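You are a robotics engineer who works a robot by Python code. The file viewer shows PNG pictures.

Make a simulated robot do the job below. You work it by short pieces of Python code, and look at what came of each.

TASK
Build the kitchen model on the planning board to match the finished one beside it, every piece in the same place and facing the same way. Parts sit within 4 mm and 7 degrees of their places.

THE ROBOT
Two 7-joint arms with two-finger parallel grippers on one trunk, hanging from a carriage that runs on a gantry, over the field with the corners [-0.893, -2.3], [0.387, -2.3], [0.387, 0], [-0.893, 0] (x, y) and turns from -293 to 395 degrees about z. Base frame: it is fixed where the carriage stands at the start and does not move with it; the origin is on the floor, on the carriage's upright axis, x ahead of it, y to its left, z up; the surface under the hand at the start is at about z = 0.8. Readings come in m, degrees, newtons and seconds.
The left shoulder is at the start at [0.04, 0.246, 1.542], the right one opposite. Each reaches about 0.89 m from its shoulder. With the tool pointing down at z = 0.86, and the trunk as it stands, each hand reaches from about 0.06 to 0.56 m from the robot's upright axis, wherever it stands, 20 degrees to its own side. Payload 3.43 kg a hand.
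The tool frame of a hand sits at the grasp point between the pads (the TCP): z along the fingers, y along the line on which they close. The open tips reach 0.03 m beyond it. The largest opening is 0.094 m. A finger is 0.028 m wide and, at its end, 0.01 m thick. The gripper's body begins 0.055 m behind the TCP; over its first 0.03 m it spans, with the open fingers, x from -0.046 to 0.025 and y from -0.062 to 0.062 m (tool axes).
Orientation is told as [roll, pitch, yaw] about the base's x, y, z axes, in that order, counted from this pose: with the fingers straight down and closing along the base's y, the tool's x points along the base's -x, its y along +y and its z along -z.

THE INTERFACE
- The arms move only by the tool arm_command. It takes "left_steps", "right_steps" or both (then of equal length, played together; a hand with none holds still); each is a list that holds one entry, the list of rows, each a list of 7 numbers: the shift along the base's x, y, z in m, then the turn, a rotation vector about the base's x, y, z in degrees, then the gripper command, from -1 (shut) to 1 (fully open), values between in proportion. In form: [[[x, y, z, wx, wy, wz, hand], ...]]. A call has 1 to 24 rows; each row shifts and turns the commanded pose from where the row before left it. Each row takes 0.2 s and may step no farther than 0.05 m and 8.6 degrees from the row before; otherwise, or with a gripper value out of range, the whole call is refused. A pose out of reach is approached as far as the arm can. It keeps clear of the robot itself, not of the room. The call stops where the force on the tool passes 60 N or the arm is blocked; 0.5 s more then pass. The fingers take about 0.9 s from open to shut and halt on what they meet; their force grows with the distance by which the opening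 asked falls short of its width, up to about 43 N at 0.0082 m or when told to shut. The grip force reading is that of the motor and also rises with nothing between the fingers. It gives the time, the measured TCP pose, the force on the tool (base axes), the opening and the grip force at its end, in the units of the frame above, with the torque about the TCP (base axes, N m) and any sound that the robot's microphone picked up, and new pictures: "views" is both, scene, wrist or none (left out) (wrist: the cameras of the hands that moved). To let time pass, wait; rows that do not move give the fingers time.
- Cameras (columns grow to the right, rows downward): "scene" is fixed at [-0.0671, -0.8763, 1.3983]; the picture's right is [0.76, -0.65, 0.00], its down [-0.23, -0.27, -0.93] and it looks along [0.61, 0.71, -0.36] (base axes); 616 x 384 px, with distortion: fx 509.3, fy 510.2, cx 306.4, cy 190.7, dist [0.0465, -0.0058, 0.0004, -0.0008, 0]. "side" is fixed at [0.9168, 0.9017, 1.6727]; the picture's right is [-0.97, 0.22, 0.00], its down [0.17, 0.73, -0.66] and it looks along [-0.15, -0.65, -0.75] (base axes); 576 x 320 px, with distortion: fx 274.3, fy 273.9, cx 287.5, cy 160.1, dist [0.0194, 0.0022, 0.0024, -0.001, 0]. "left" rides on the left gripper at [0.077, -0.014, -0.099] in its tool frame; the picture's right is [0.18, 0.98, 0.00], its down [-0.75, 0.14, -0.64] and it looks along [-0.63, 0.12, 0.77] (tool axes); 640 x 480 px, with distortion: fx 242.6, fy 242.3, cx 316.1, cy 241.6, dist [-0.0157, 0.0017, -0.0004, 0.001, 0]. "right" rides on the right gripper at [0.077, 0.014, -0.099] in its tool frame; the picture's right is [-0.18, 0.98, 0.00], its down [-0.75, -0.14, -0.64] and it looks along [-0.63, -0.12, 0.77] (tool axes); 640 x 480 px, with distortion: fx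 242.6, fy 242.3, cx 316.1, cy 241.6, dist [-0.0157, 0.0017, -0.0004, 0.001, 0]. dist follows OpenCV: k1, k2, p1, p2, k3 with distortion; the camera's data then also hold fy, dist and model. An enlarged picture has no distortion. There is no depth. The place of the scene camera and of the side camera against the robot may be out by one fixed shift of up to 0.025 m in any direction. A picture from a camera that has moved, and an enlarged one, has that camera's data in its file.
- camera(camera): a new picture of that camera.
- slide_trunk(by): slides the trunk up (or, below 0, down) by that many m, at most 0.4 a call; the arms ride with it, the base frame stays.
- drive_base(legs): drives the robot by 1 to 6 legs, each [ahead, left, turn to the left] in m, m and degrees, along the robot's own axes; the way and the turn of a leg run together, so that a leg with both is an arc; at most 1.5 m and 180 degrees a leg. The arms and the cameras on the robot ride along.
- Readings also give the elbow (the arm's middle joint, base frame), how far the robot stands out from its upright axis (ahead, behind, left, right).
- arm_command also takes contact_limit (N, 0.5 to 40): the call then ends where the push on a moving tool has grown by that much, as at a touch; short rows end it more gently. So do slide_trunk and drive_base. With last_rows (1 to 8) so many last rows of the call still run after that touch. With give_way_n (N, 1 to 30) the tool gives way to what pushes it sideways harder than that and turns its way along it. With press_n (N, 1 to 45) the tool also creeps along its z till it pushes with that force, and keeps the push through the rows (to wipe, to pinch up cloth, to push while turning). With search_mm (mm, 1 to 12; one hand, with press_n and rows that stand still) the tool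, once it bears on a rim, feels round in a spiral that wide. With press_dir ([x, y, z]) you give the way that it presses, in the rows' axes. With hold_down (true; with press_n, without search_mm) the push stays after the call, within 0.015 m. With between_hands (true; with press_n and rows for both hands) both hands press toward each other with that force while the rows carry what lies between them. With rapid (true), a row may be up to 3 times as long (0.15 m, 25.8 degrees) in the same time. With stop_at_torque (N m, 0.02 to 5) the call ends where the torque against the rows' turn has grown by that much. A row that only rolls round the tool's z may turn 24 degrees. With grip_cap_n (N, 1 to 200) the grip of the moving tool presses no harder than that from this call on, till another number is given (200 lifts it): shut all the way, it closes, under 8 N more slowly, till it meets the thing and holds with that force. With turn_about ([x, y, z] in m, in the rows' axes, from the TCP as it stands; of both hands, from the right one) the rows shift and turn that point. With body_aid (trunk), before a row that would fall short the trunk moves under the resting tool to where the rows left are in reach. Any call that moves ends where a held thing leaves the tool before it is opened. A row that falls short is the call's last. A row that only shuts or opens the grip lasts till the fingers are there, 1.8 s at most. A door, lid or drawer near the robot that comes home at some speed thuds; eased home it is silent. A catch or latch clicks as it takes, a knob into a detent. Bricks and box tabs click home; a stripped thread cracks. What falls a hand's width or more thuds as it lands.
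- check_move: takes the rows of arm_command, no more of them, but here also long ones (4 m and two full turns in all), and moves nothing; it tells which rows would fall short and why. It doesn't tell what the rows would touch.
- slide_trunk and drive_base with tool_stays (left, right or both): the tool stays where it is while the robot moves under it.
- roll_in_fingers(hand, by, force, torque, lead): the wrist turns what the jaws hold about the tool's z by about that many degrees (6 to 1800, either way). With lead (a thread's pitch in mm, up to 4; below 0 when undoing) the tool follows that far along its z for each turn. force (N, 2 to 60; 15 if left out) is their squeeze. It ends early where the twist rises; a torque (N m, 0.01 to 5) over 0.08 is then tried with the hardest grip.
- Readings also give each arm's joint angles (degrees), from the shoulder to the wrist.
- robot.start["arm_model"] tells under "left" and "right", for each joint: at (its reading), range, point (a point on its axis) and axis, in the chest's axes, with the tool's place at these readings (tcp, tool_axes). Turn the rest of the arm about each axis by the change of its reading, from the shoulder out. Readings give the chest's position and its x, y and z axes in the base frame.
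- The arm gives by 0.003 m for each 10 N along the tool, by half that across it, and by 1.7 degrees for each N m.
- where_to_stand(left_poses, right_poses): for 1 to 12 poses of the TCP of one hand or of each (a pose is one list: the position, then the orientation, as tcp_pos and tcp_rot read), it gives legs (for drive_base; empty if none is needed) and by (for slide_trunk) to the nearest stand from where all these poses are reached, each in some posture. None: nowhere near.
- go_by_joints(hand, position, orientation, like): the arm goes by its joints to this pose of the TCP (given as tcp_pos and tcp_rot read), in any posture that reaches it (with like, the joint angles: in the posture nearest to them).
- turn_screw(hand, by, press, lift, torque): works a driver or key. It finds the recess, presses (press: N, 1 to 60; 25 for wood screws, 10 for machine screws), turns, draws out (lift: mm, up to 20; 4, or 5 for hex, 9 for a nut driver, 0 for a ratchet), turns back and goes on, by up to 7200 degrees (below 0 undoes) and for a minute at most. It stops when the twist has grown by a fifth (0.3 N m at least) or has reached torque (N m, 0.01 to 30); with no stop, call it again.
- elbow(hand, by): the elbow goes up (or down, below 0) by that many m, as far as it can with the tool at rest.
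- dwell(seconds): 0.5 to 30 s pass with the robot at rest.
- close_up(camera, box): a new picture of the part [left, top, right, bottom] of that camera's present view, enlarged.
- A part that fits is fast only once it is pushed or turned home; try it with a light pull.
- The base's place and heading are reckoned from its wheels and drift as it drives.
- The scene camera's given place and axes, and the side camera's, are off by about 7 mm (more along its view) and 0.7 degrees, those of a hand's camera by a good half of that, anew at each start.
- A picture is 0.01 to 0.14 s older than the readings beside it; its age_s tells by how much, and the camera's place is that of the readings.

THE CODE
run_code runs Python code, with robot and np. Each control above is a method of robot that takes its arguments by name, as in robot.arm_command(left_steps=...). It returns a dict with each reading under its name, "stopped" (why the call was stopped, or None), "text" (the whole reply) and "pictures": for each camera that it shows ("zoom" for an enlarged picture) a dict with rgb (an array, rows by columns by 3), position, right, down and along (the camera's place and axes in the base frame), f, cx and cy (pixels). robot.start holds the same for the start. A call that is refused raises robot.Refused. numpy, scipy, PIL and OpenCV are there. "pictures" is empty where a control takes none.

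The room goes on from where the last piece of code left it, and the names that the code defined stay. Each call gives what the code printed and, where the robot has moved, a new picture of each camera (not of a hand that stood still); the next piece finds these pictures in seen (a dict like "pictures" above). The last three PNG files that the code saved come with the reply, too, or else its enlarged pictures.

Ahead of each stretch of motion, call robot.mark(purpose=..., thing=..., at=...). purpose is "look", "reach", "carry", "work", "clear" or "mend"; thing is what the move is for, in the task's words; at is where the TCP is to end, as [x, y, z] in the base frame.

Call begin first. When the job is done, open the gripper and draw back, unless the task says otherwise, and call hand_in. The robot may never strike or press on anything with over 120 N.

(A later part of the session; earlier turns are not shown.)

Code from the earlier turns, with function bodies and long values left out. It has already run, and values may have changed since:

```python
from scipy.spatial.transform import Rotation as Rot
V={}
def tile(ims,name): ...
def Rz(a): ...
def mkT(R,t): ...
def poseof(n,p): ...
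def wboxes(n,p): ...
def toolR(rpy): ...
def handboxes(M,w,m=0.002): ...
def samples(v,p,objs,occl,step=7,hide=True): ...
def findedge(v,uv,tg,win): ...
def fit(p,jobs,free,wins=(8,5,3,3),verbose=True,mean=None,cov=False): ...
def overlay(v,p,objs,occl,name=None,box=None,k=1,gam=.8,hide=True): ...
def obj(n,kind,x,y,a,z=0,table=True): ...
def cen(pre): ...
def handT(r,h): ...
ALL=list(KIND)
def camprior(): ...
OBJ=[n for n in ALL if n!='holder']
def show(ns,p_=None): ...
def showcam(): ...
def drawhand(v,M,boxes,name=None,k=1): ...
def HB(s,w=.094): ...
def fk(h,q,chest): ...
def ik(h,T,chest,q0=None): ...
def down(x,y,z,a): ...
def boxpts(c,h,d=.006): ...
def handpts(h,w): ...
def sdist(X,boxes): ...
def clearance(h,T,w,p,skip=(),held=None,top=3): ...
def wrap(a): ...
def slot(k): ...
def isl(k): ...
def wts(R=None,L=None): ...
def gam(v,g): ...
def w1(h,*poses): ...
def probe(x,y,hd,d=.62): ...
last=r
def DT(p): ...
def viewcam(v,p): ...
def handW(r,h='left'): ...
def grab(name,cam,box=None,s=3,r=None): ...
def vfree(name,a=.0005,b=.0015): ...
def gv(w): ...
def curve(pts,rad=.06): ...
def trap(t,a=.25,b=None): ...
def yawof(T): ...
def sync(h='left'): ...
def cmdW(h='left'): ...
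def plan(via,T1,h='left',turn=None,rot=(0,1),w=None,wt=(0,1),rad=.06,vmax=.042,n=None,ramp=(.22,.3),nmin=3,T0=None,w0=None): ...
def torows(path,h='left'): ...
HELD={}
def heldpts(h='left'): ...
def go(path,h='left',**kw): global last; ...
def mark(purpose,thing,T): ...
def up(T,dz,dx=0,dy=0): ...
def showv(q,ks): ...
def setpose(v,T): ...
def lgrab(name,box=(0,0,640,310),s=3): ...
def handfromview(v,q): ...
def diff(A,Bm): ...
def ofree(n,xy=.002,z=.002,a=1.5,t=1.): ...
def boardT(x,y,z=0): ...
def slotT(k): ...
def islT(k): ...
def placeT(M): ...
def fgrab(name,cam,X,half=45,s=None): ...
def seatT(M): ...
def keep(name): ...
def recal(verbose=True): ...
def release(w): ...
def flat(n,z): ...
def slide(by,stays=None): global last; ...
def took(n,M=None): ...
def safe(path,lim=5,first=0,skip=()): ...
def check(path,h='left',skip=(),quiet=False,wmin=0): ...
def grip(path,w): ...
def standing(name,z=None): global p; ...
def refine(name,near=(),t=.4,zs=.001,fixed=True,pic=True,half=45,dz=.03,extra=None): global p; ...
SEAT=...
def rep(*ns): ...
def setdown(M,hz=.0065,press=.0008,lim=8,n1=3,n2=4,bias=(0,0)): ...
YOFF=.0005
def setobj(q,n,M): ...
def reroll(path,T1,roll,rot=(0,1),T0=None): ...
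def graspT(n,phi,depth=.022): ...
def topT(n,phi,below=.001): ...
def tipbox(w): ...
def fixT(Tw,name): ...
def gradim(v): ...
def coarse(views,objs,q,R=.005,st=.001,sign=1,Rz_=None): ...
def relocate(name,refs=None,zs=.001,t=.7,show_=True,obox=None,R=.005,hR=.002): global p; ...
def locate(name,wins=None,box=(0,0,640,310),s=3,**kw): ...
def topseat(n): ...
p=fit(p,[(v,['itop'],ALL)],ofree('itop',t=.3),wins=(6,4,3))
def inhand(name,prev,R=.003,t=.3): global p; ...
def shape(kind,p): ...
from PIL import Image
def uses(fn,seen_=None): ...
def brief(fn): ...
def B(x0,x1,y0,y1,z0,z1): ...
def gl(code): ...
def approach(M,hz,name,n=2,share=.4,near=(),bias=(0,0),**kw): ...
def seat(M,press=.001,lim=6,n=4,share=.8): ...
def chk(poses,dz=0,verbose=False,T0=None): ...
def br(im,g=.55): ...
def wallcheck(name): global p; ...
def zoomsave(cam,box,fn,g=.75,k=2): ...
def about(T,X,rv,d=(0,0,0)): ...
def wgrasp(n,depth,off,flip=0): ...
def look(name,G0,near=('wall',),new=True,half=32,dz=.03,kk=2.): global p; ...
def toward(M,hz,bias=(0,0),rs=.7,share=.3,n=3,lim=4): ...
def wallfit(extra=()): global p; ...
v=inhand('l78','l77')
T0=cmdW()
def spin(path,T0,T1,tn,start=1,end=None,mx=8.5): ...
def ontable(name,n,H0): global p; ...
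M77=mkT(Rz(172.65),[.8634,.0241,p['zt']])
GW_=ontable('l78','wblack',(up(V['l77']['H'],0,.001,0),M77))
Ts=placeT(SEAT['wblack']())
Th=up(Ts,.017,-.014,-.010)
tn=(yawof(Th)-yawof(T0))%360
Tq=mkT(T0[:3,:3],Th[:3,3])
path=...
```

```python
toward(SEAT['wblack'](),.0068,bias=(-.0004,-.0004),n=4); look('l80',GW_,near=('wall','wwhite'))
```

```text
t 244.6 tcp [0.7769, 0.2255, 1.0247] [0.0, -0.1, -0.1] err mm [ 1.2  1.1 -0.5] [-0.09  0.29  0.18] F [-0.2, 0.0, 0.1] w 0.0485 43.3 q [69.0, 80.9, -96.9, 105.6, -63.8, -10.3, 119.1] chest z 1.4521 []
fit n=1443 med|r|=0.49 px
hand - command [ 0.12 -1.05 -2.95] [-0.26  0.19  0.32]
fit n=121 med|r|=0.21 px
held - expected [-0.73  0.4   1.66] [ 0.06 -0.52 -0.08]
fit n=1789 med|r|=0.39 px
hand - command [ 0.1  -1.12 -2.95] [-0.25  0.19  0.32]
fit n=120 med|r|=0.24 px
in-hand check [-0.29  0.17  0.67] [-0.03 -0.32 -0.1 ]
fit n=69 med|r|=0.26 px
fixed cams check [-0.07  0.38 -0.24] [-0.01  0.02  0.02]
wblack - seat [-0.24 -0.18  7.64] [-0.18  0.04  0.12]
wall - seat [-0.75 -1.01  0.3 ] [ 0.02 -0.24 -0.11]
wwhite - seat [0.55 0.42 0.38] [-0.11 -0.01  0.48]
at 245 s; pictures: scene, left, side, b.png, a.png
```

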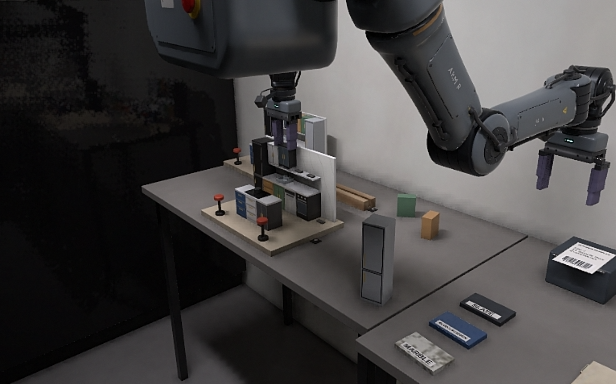

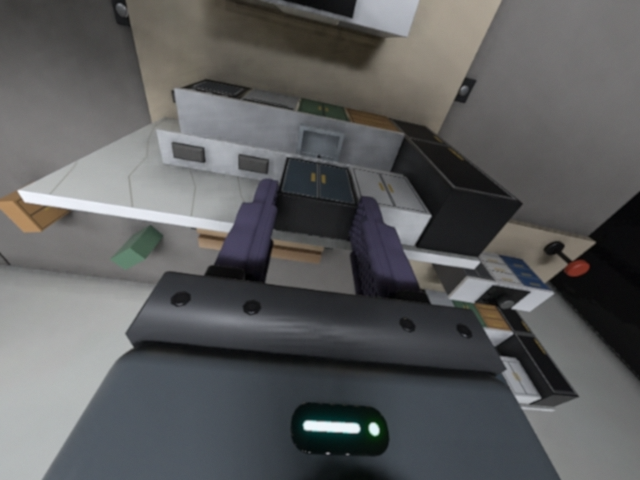

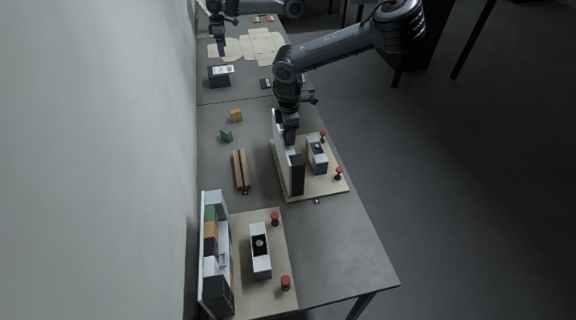

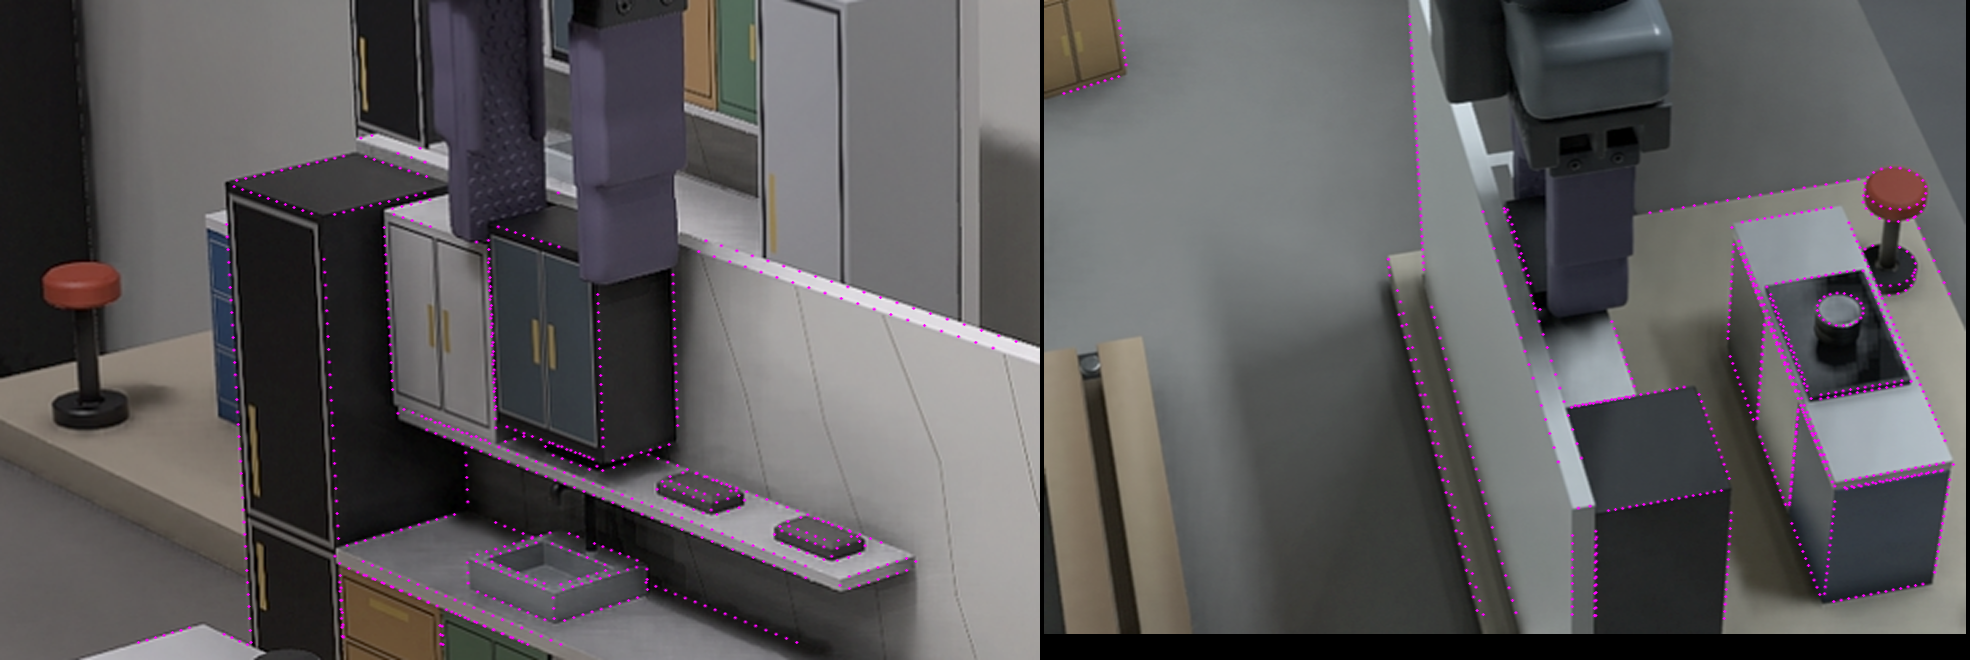

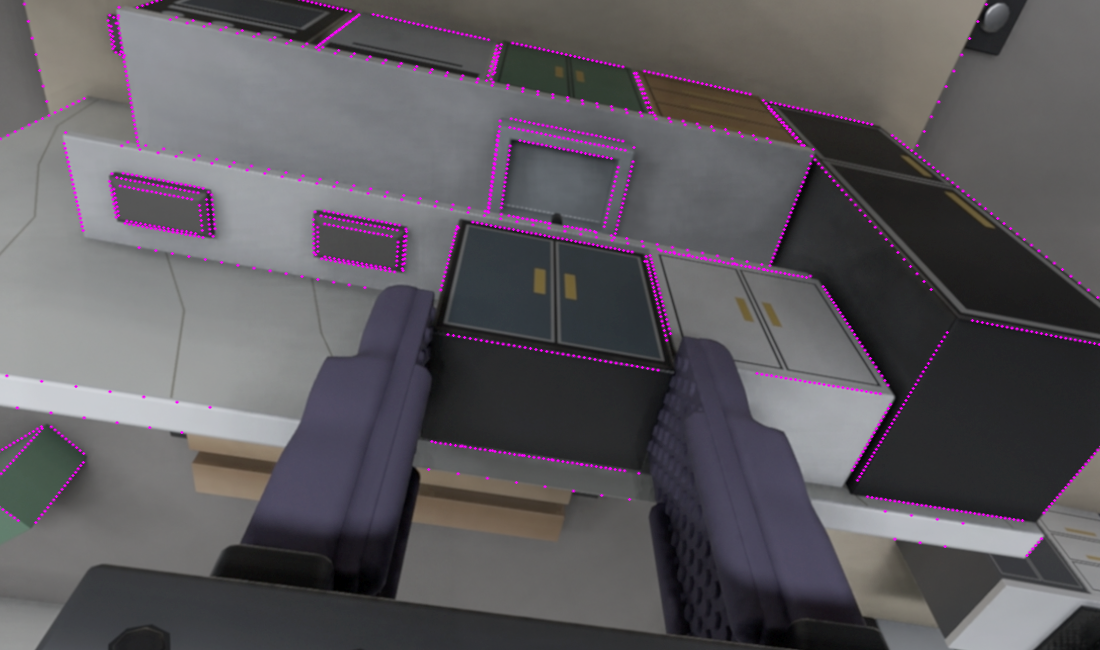

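```python
rel=release(.058); mark('clear','dark wall unit',cmdW()); go(rel)
def seated(name,n,near):
    global p
    setobj(p,n,up(SEAT[n](),.0003)); locate(name,show_=False); v=V[name]; X=poseof(n,p)[:3,3]+[0,0,.03]
    a_=fgrab('fs','scene',X,32); b_=fgrab('fd','side',X,32); f=vfree(name,.002,.004); obs=[n]+list(near)
    f.update(ofree('wall',xy=.001,z=.0003,a=.3,t=.5)); f.update(ofree(n,xy=.001,z=.001,a=1,t=.5))
    p=fit(p,[(v,OBJ,ALL),(a_,obs,ALL),(b_,obs,ALL)],f,wins=(4,3,2)); v['H']=handfromview(v,p); rep(*obs)
    tile([overlay(a_,p,OBJ,ALL,k=2),overlay(b_,p,OBJ,ALL,k=1.6)],'b.png'); Image.fromarray(overlay(v,p,OBJ,ALL,k=1.)[250:900,400:1500]).save('a.png')
seated('l81','wblack',['wall','wwhite'])
```

```text
t 245.3 tcp [0.777, 0.2256, 1.0248] [0.0, -0.1, -0.1] err mm [ 1.3  1.2 -0.4] [-0.09  0.29  0.18] F [0.1, 0.4, 0.2] w 0.058 0.0 q [69.0, 80.9, -96.9, 105.6, -63.8, -10.3, 119.1] chest z 1.4521 []
fit n=1604 med|r|=0.51 px
hand - command [ 0.18 -0.83 -2.8 ] [-0.22  0.18  0.33]
fit n=1932 med|r|=0.38 px
wblack - seat [-0.25  0.4   0.34] [ 0.01 -0.15 -0.05]
wall - seat [-0.75 -0.96  0.31] [-0.   -0.24 -0.11]
wwhite - seat [0.55 0.4  0.4 ] [-0.08 -0.01  0.48]
at 245 s; pictures: scene, left, side, b.png, a.png
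```

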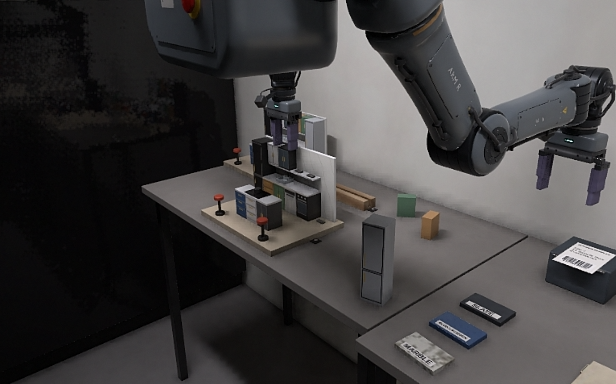

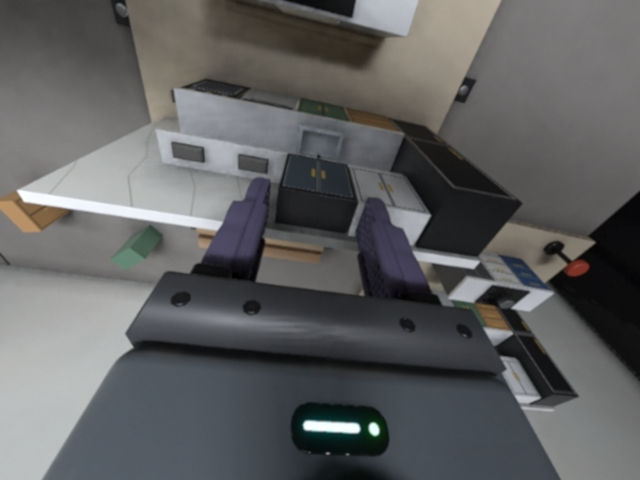

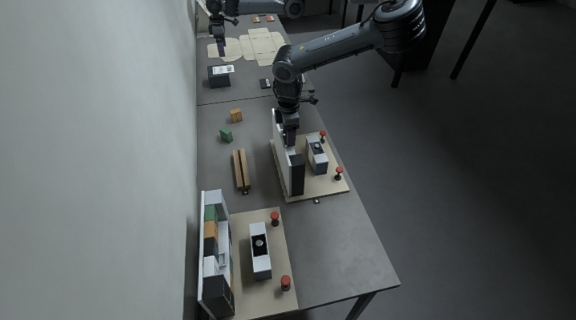

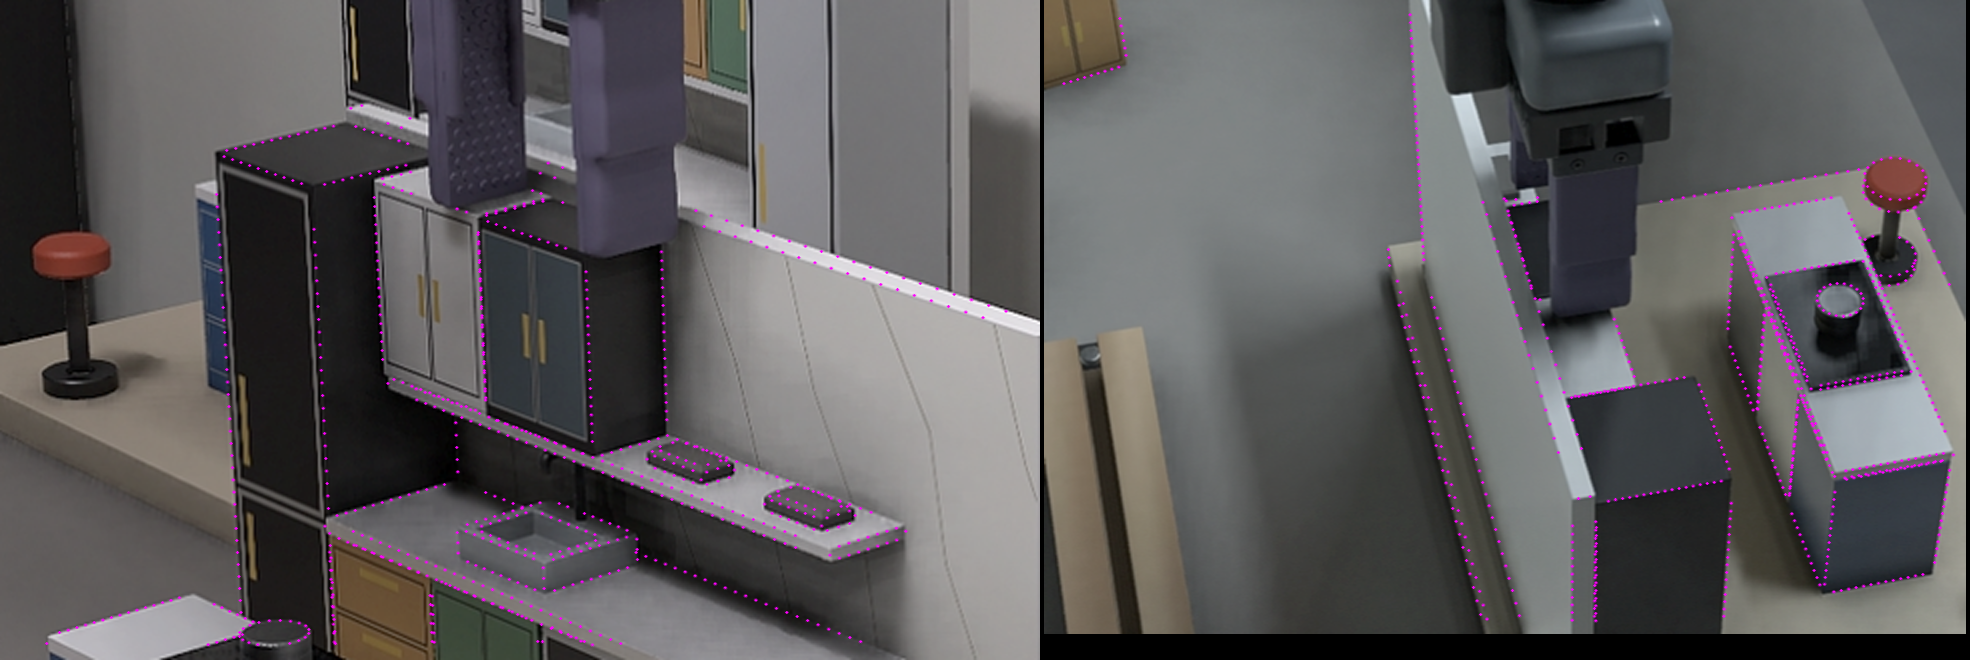

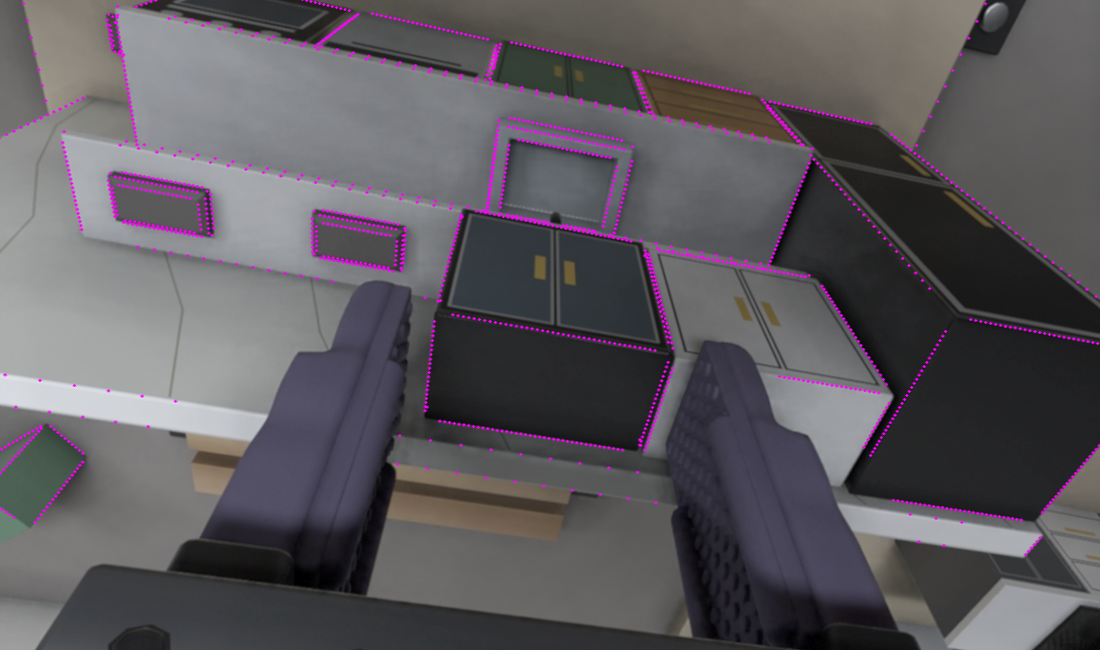

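```python
T0=cmdW(); Tg=wgrasp('worange',.0016,.0045)
path=plan([[T0[0,3]-.004,T0[1,3]-.004,1.066],[.84,.04,1.055],[Tg[0,3],Tg[1,3],.96]],Tg,w=.062,wt=(.25,.6),rot=(.12,.8),rad=.05,ramp=(.18,.3))
if safe(path,first=1):
    mark('reach','orange wall unit',Tg); go(path)
    locate('l82'); refine('l82',['worange'],dz=.04,half=32,extra=ofree('worange',xy=.002,z=.0001,a=1,t=0))
    print('hand vs depth 4, offset 4.5:',diff(V['l82']['H'],wgrasp('worange',.004,.0045)))
```

```text
17 rows: wall 6; wall 16; wall 30; wall 35; wall 33; wall 30; wall 28; wall 44; wall 73; wall 100; wall 98; worange 86; worange 60; worange 34; worange 15; worange 6; worange 6;
every row is in reach
t 249.0 tcp [0.9489, -0.1495, 0.8862] [-0.2, 0.5, -77.0] err mm [ 1.1  0.4 -0.3] [ 0.44  0.31 -0.05] F [-0.7, -0.7, 1.2] w 0.0618 0.1 q [65.4, 0.5, -110.8, 29.9, -58.9, 4.2, 55.0] chest z 1.4514 []
fit n=292 med|r|=0.34 px
hand - command [-0.6  -0.24 -0.71] [0.17 0.27 0.08]
fit n=413 med|r|=0.19 px
hand - command [-0.67 -0.39 -0.56] [0.27 0.37 0.1 ]
hand vs depth 4, offset 4.5: (array([-0.51, -0.2 ,  1.84]), array([ 0.27,  0.37, -0.08]))
at 249 s; pictures: scene, left, side, a.png, b.png
```

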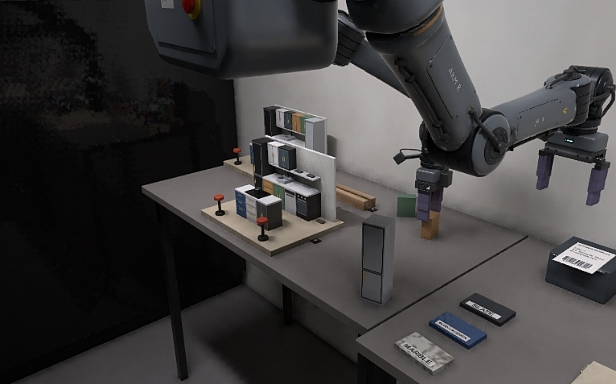

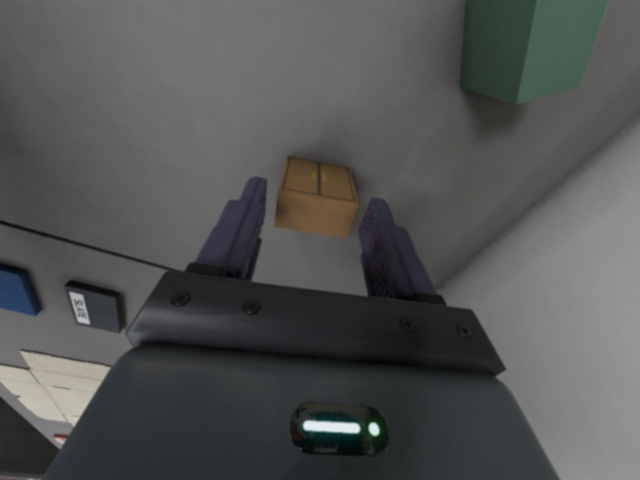

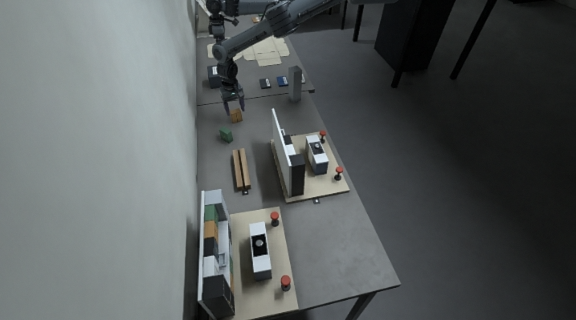

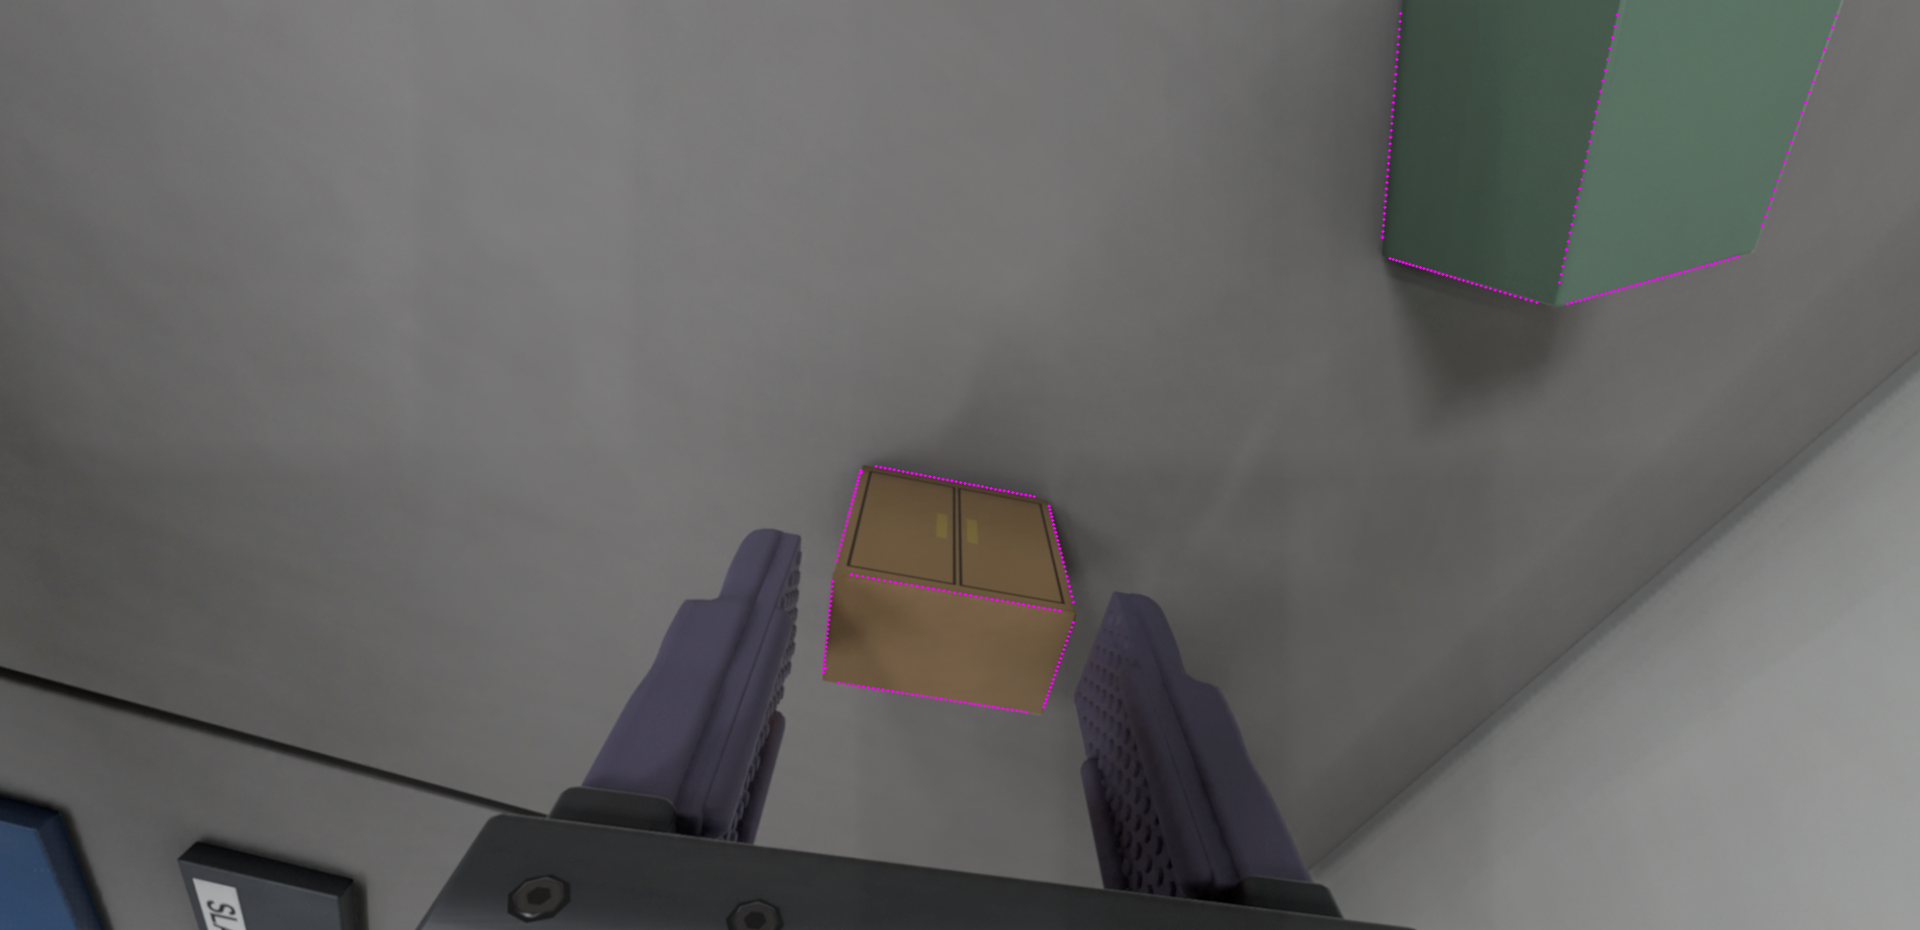

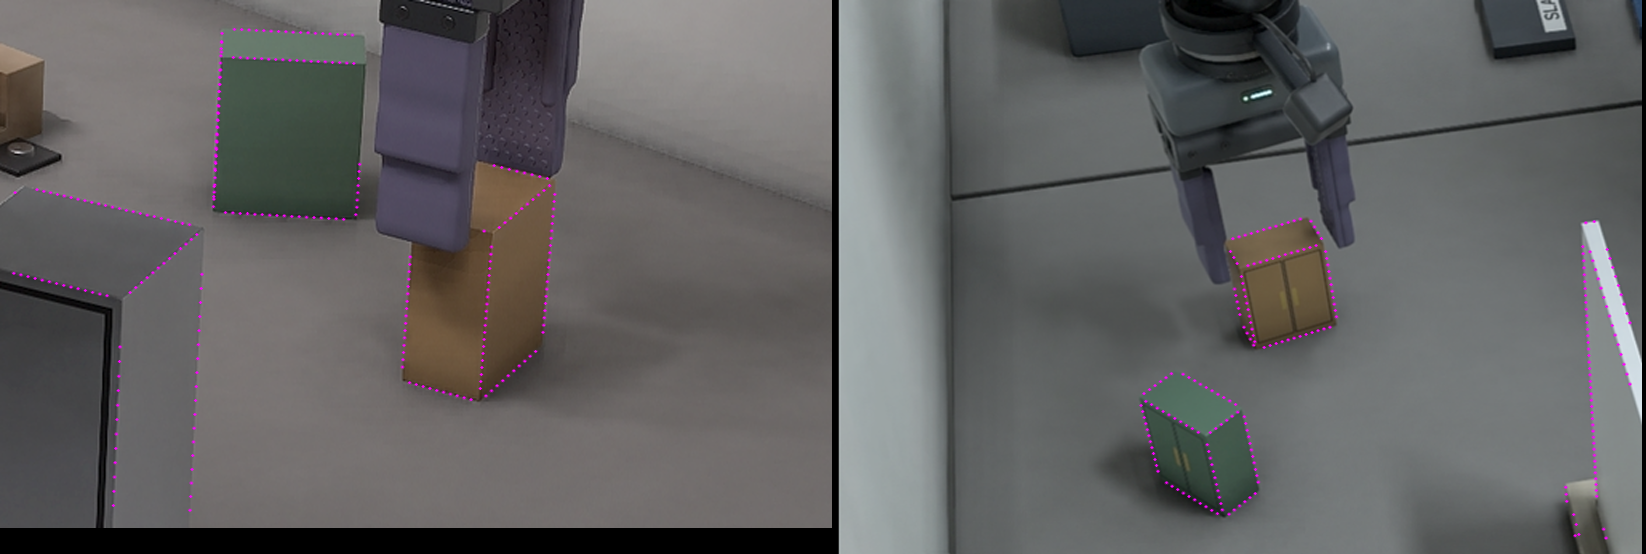

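```python
M82=poseof('worange',p); Tc=up(cmdW(),-.0026)
go(grip(plan([],Tc,n=2,w=.056),0.))
def heldnow(name,n,M_):
    global p
    v=lgrab(name); prev=name[0]+str(int(name[1:])-1)
    locate(name,show_=False); v=V[name]; setobj(p,n,M_); flat(n,p['zt'])
    f=vfree(name,.002,.004); g=ofree(n,xy=.0005,a=.3,t=0); g.pop(n+'.z'); f.update(g)
    p=fit(p,[(v,OBJ,ALL)],f,wins=(4,3,2)); v['H']=handfromview(v,p)
    Gn=np.linalg.inv(v['H'])@poseof(n,p); HELD['left']=(n,Gn); print(Gn[:3],'depth',1000*(.03-(Gn[2,3]-p['wh'])))
    Image.fromarray(overlay(v,p,OBJ,ALL,k=1.)[300:900,500:1400]).save('c.png'); return Gn.copy()
GW_=heldnow('l83','worange',M82)
```

```text
t 250.7 tcp [0.9491, -0.1494, 0.8822] [-0.2, 0.4, -77.0] err mm [ 1.3  0.5 -1.7] [ 0.34  0.29 -0.05] F [0.2, -0.5, 0.3] w 0.0484 43.2 q [64.9, -0.1, -111.1, 28.6, -58.5, 4.7, 54.6] chest z 1.4514 []
fit n=259 med|r|=0.34 px
hand - command [-0.98  0.07 -1.83] [0.2  0.17 0.04]
fit n=257 med|r|=0.17 px
[[-1.      0.0031  0.0057 -0.0055]
 [ 0.003   1.     -0.0031  0.0008]
 [-0.0057 -0.0031 -1.      0.0835]] depth 5.834530180841097
at 251 s; pictures: scene, left, side, c.png
```

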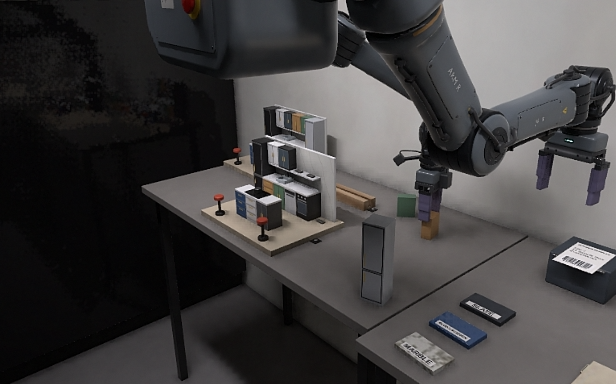

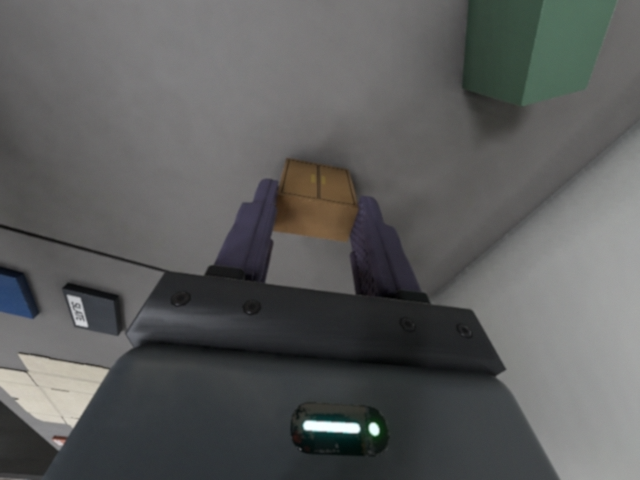

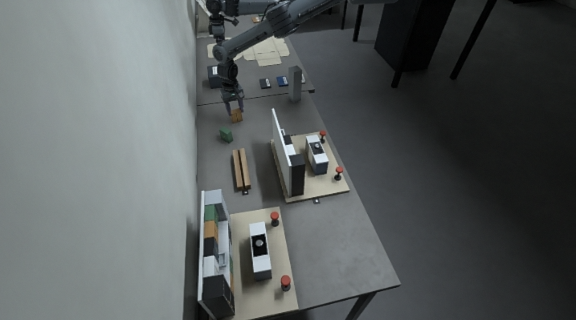

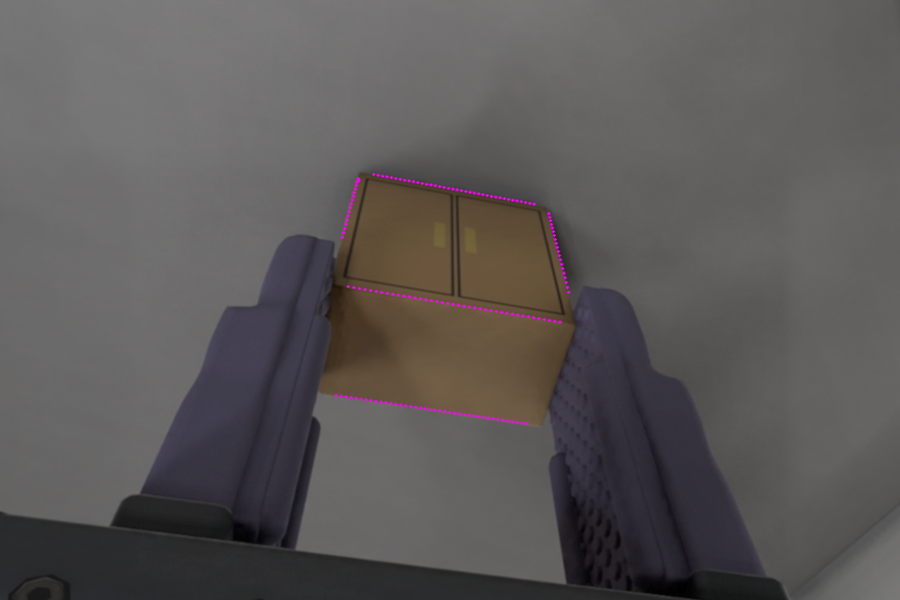

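```python
T0=cmdW(); Ts=placeT(SEAT['worange']()); Th=up(Ts,.018,-.011,-.008)
path=plan([[T0[0,3]-.004,T0[1,3]+.003,.94],[.745,-.02,1.035],[.745,Th[1,3]-.03,1.04]],Th,rot=(.08,.7),rad=.06,vmax=.034)
if safe(path,first=1,lim=9):
    mark('carry','orange wall unit',Ts); go(path); look('l84',GW_,near=('wall','wblack'))
```

```text
19 rows: table 4; table 12; table 27; table 48; table 68; table 83; wall 94; wall 78; wall 55; wall 46; wall 30; wall 27; wall 27; wall 23; wall 22; wall 18; wall 16; wblack 12; wblack 10;
every row is in reach
t 254.9 tcp [0.7649, 0.1649, 1.0299] [-0.3, 0.5, -0.2] err mm [-0.5  0.8 -1.5] [-0.12  0.41  0.04] F [0.8, 0.3, -0.9] w 0.0484 42.9 q [71.2, 76.7, -98.5, 112.6, -66.6, -13.5, 129.9] chest z 1.4525 []
fit n=1484 med|r|=0.57 px
hand - command [ 0.11 -0.29 -3.11] [-0.19  0.22  0.16]
fit n=121 med|r|=0.21 px
held - expected [-0.15 -0.19  1.04] [ 0.   -0.31 -0.18]
fit n=1865 med|r|=0.43 px
hand - command [ 0.32 -0.15 -3.18] [-0.22  0.27  0.19]
fit n=120 med|r|=0.25 px
in-hand check [-0.15 -0.17  1.01] [ 0.04 -0.3  -0.14]
fit n=87 med|r|=0.22 px
fixed cams check [-0.   -0.19  0.26] [-0.   -0.01  0.03]
worange - seat [-11.07  -8.7   14.75] [-0.22  0.26  0.13]
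wall - seat [-0.77 -0.69  0.35] [-0.   -0.22 -0.04]
wblack - seat [-0.06  0.15  0.39] [ 0.01 -0.17  0.04]
at 255 s; pictures: scene, left, side, b.png, a.png
```

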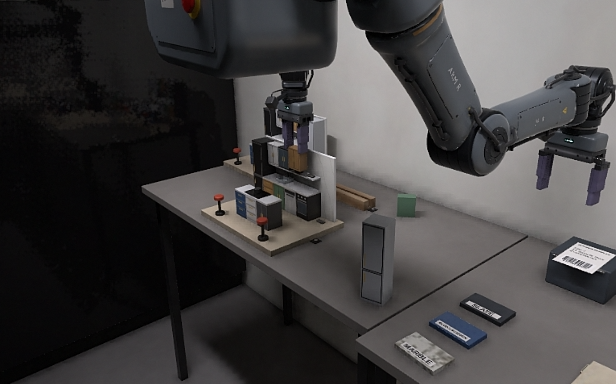

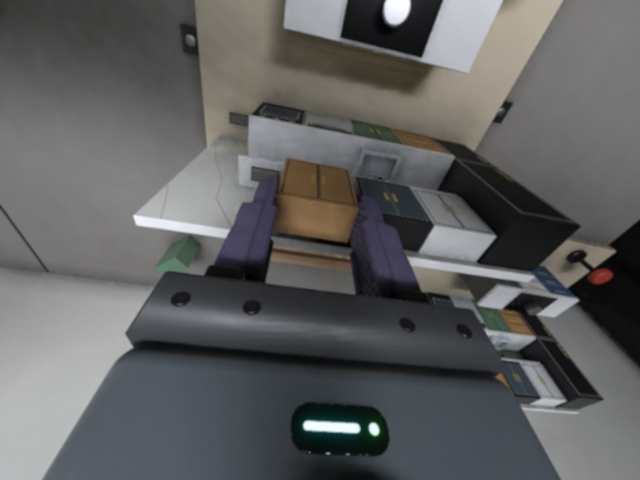

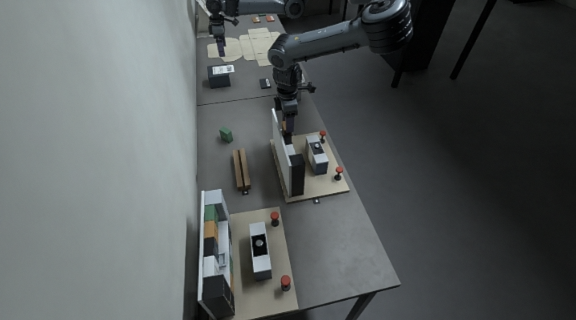

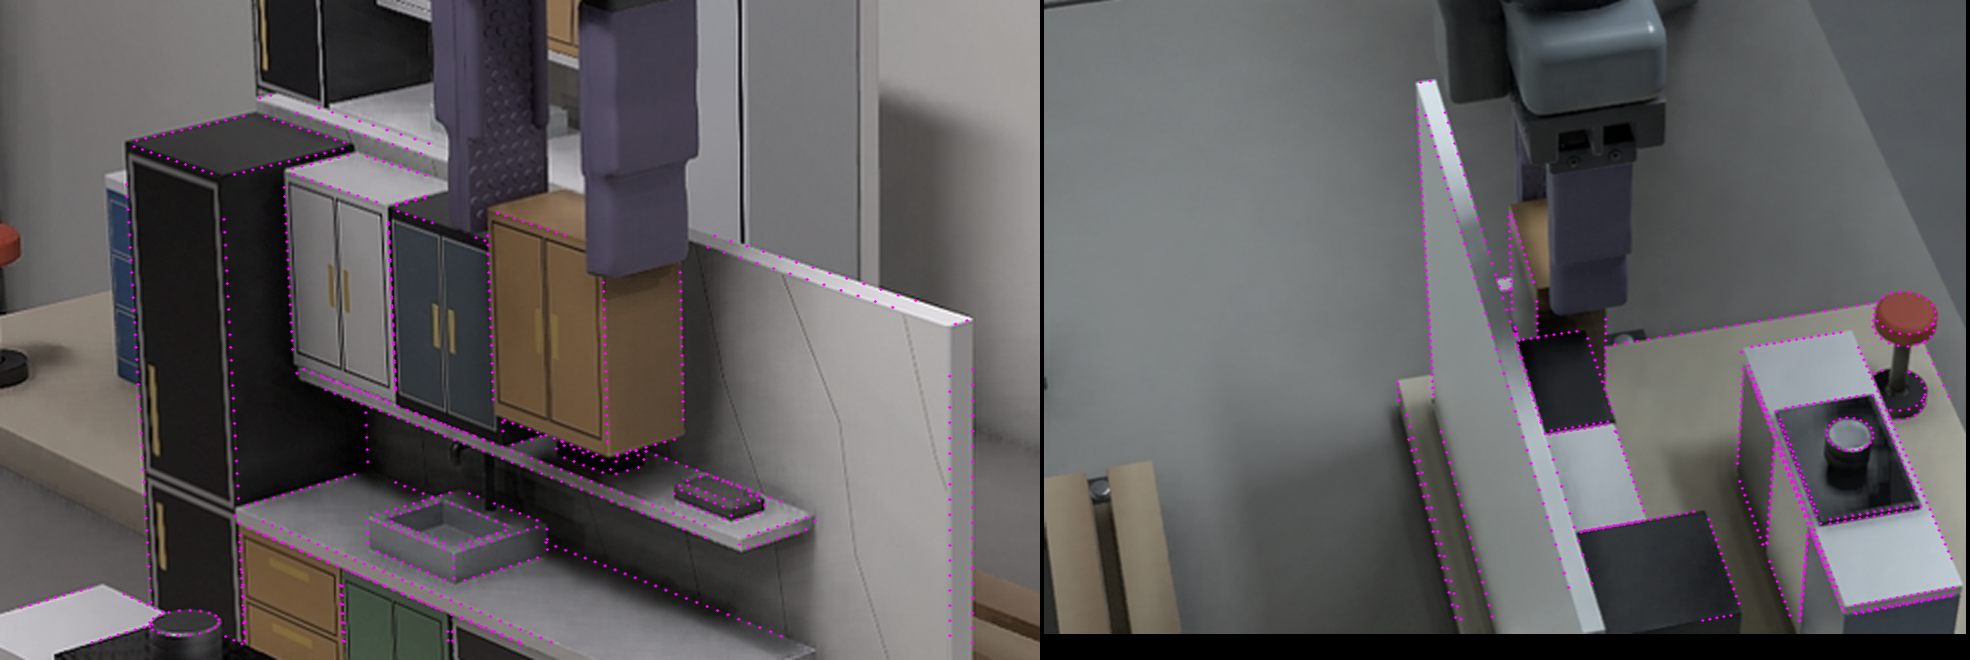

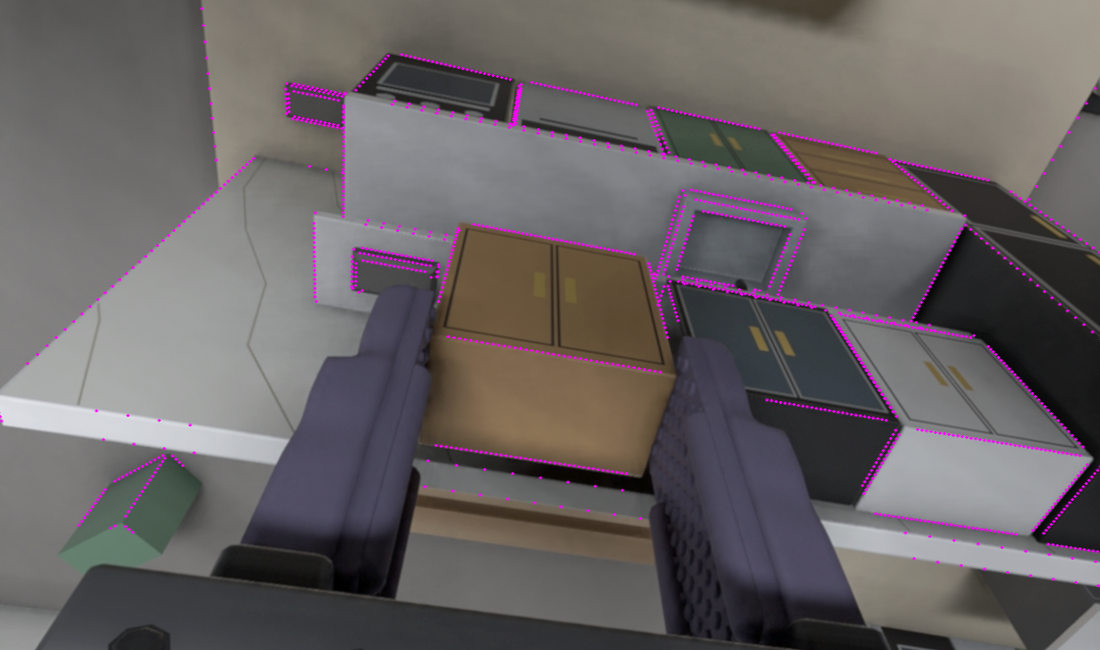

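```python
toward(SEAT['worange'](),.0073,bias=(-.0003,-.0003),n=4); look('l85',GW_,near=('wall','wblack'))
dp,dr=diff(poseof('worange',p),SEAT['worange']())
if abs(dp[0])<.8 and abs(dp[1])<.8 and dp[2]<9 and not last['stopped']:
    rel=release(.058); mark('clear','orange wall unit',cmdW()); go(rel); seated('l86','worange',['wall','wblack'])
```

```text
t 256.1 tcp [0.7768, 0.1742, 1.0232] [-0.3, 0.5, -0.3] err mm [ 1.1  1.6 -0.8] [-0.27  0.59  0.04] F [-0.1, 0.2, -0.2] w 0.0484 43.6 q [70.6, 76.1, -98.5, 109.5, -65.6, -12.7, 127.4] chest z 1.4525 []
fit n=1543 med|r|=0.59 px
hand - command [-0.42  0.24 -2.6 ] [-0.37  0.39  0.27]
fit n=121 med|r|=0.13 px
held - expected [-0.1  -0.15  0.61] [-0.08 -0.17 -0.18]
fit n=1903 med|r|=0.46 px
hand - command [-0.39  0.28 -2.6 ] [-0.38  0.41  0.27]
fit n=121 med|r|=0.14 px
in-hand check [-0.1  -0.13  0.59] [-0.04 -0.16 -0.15]
fit n=67 med|r|=0.19 px
fixed cams check [-0.09 -0.28  0.33] [ 0.   -0.02  0.01]
worange - seat [-1.43  0.14  7.9 ] [-0.22  0.26  0.13]
wall - seat [-0.75 -0.72  0.33] [-0.01 -0.26 -0.07]
wblack - seat [-0.22 -0.07  0.52] [ 0.02 -0.13  0.31]
at 256 s; pictures: scene, left, side, b.png, a.png
```

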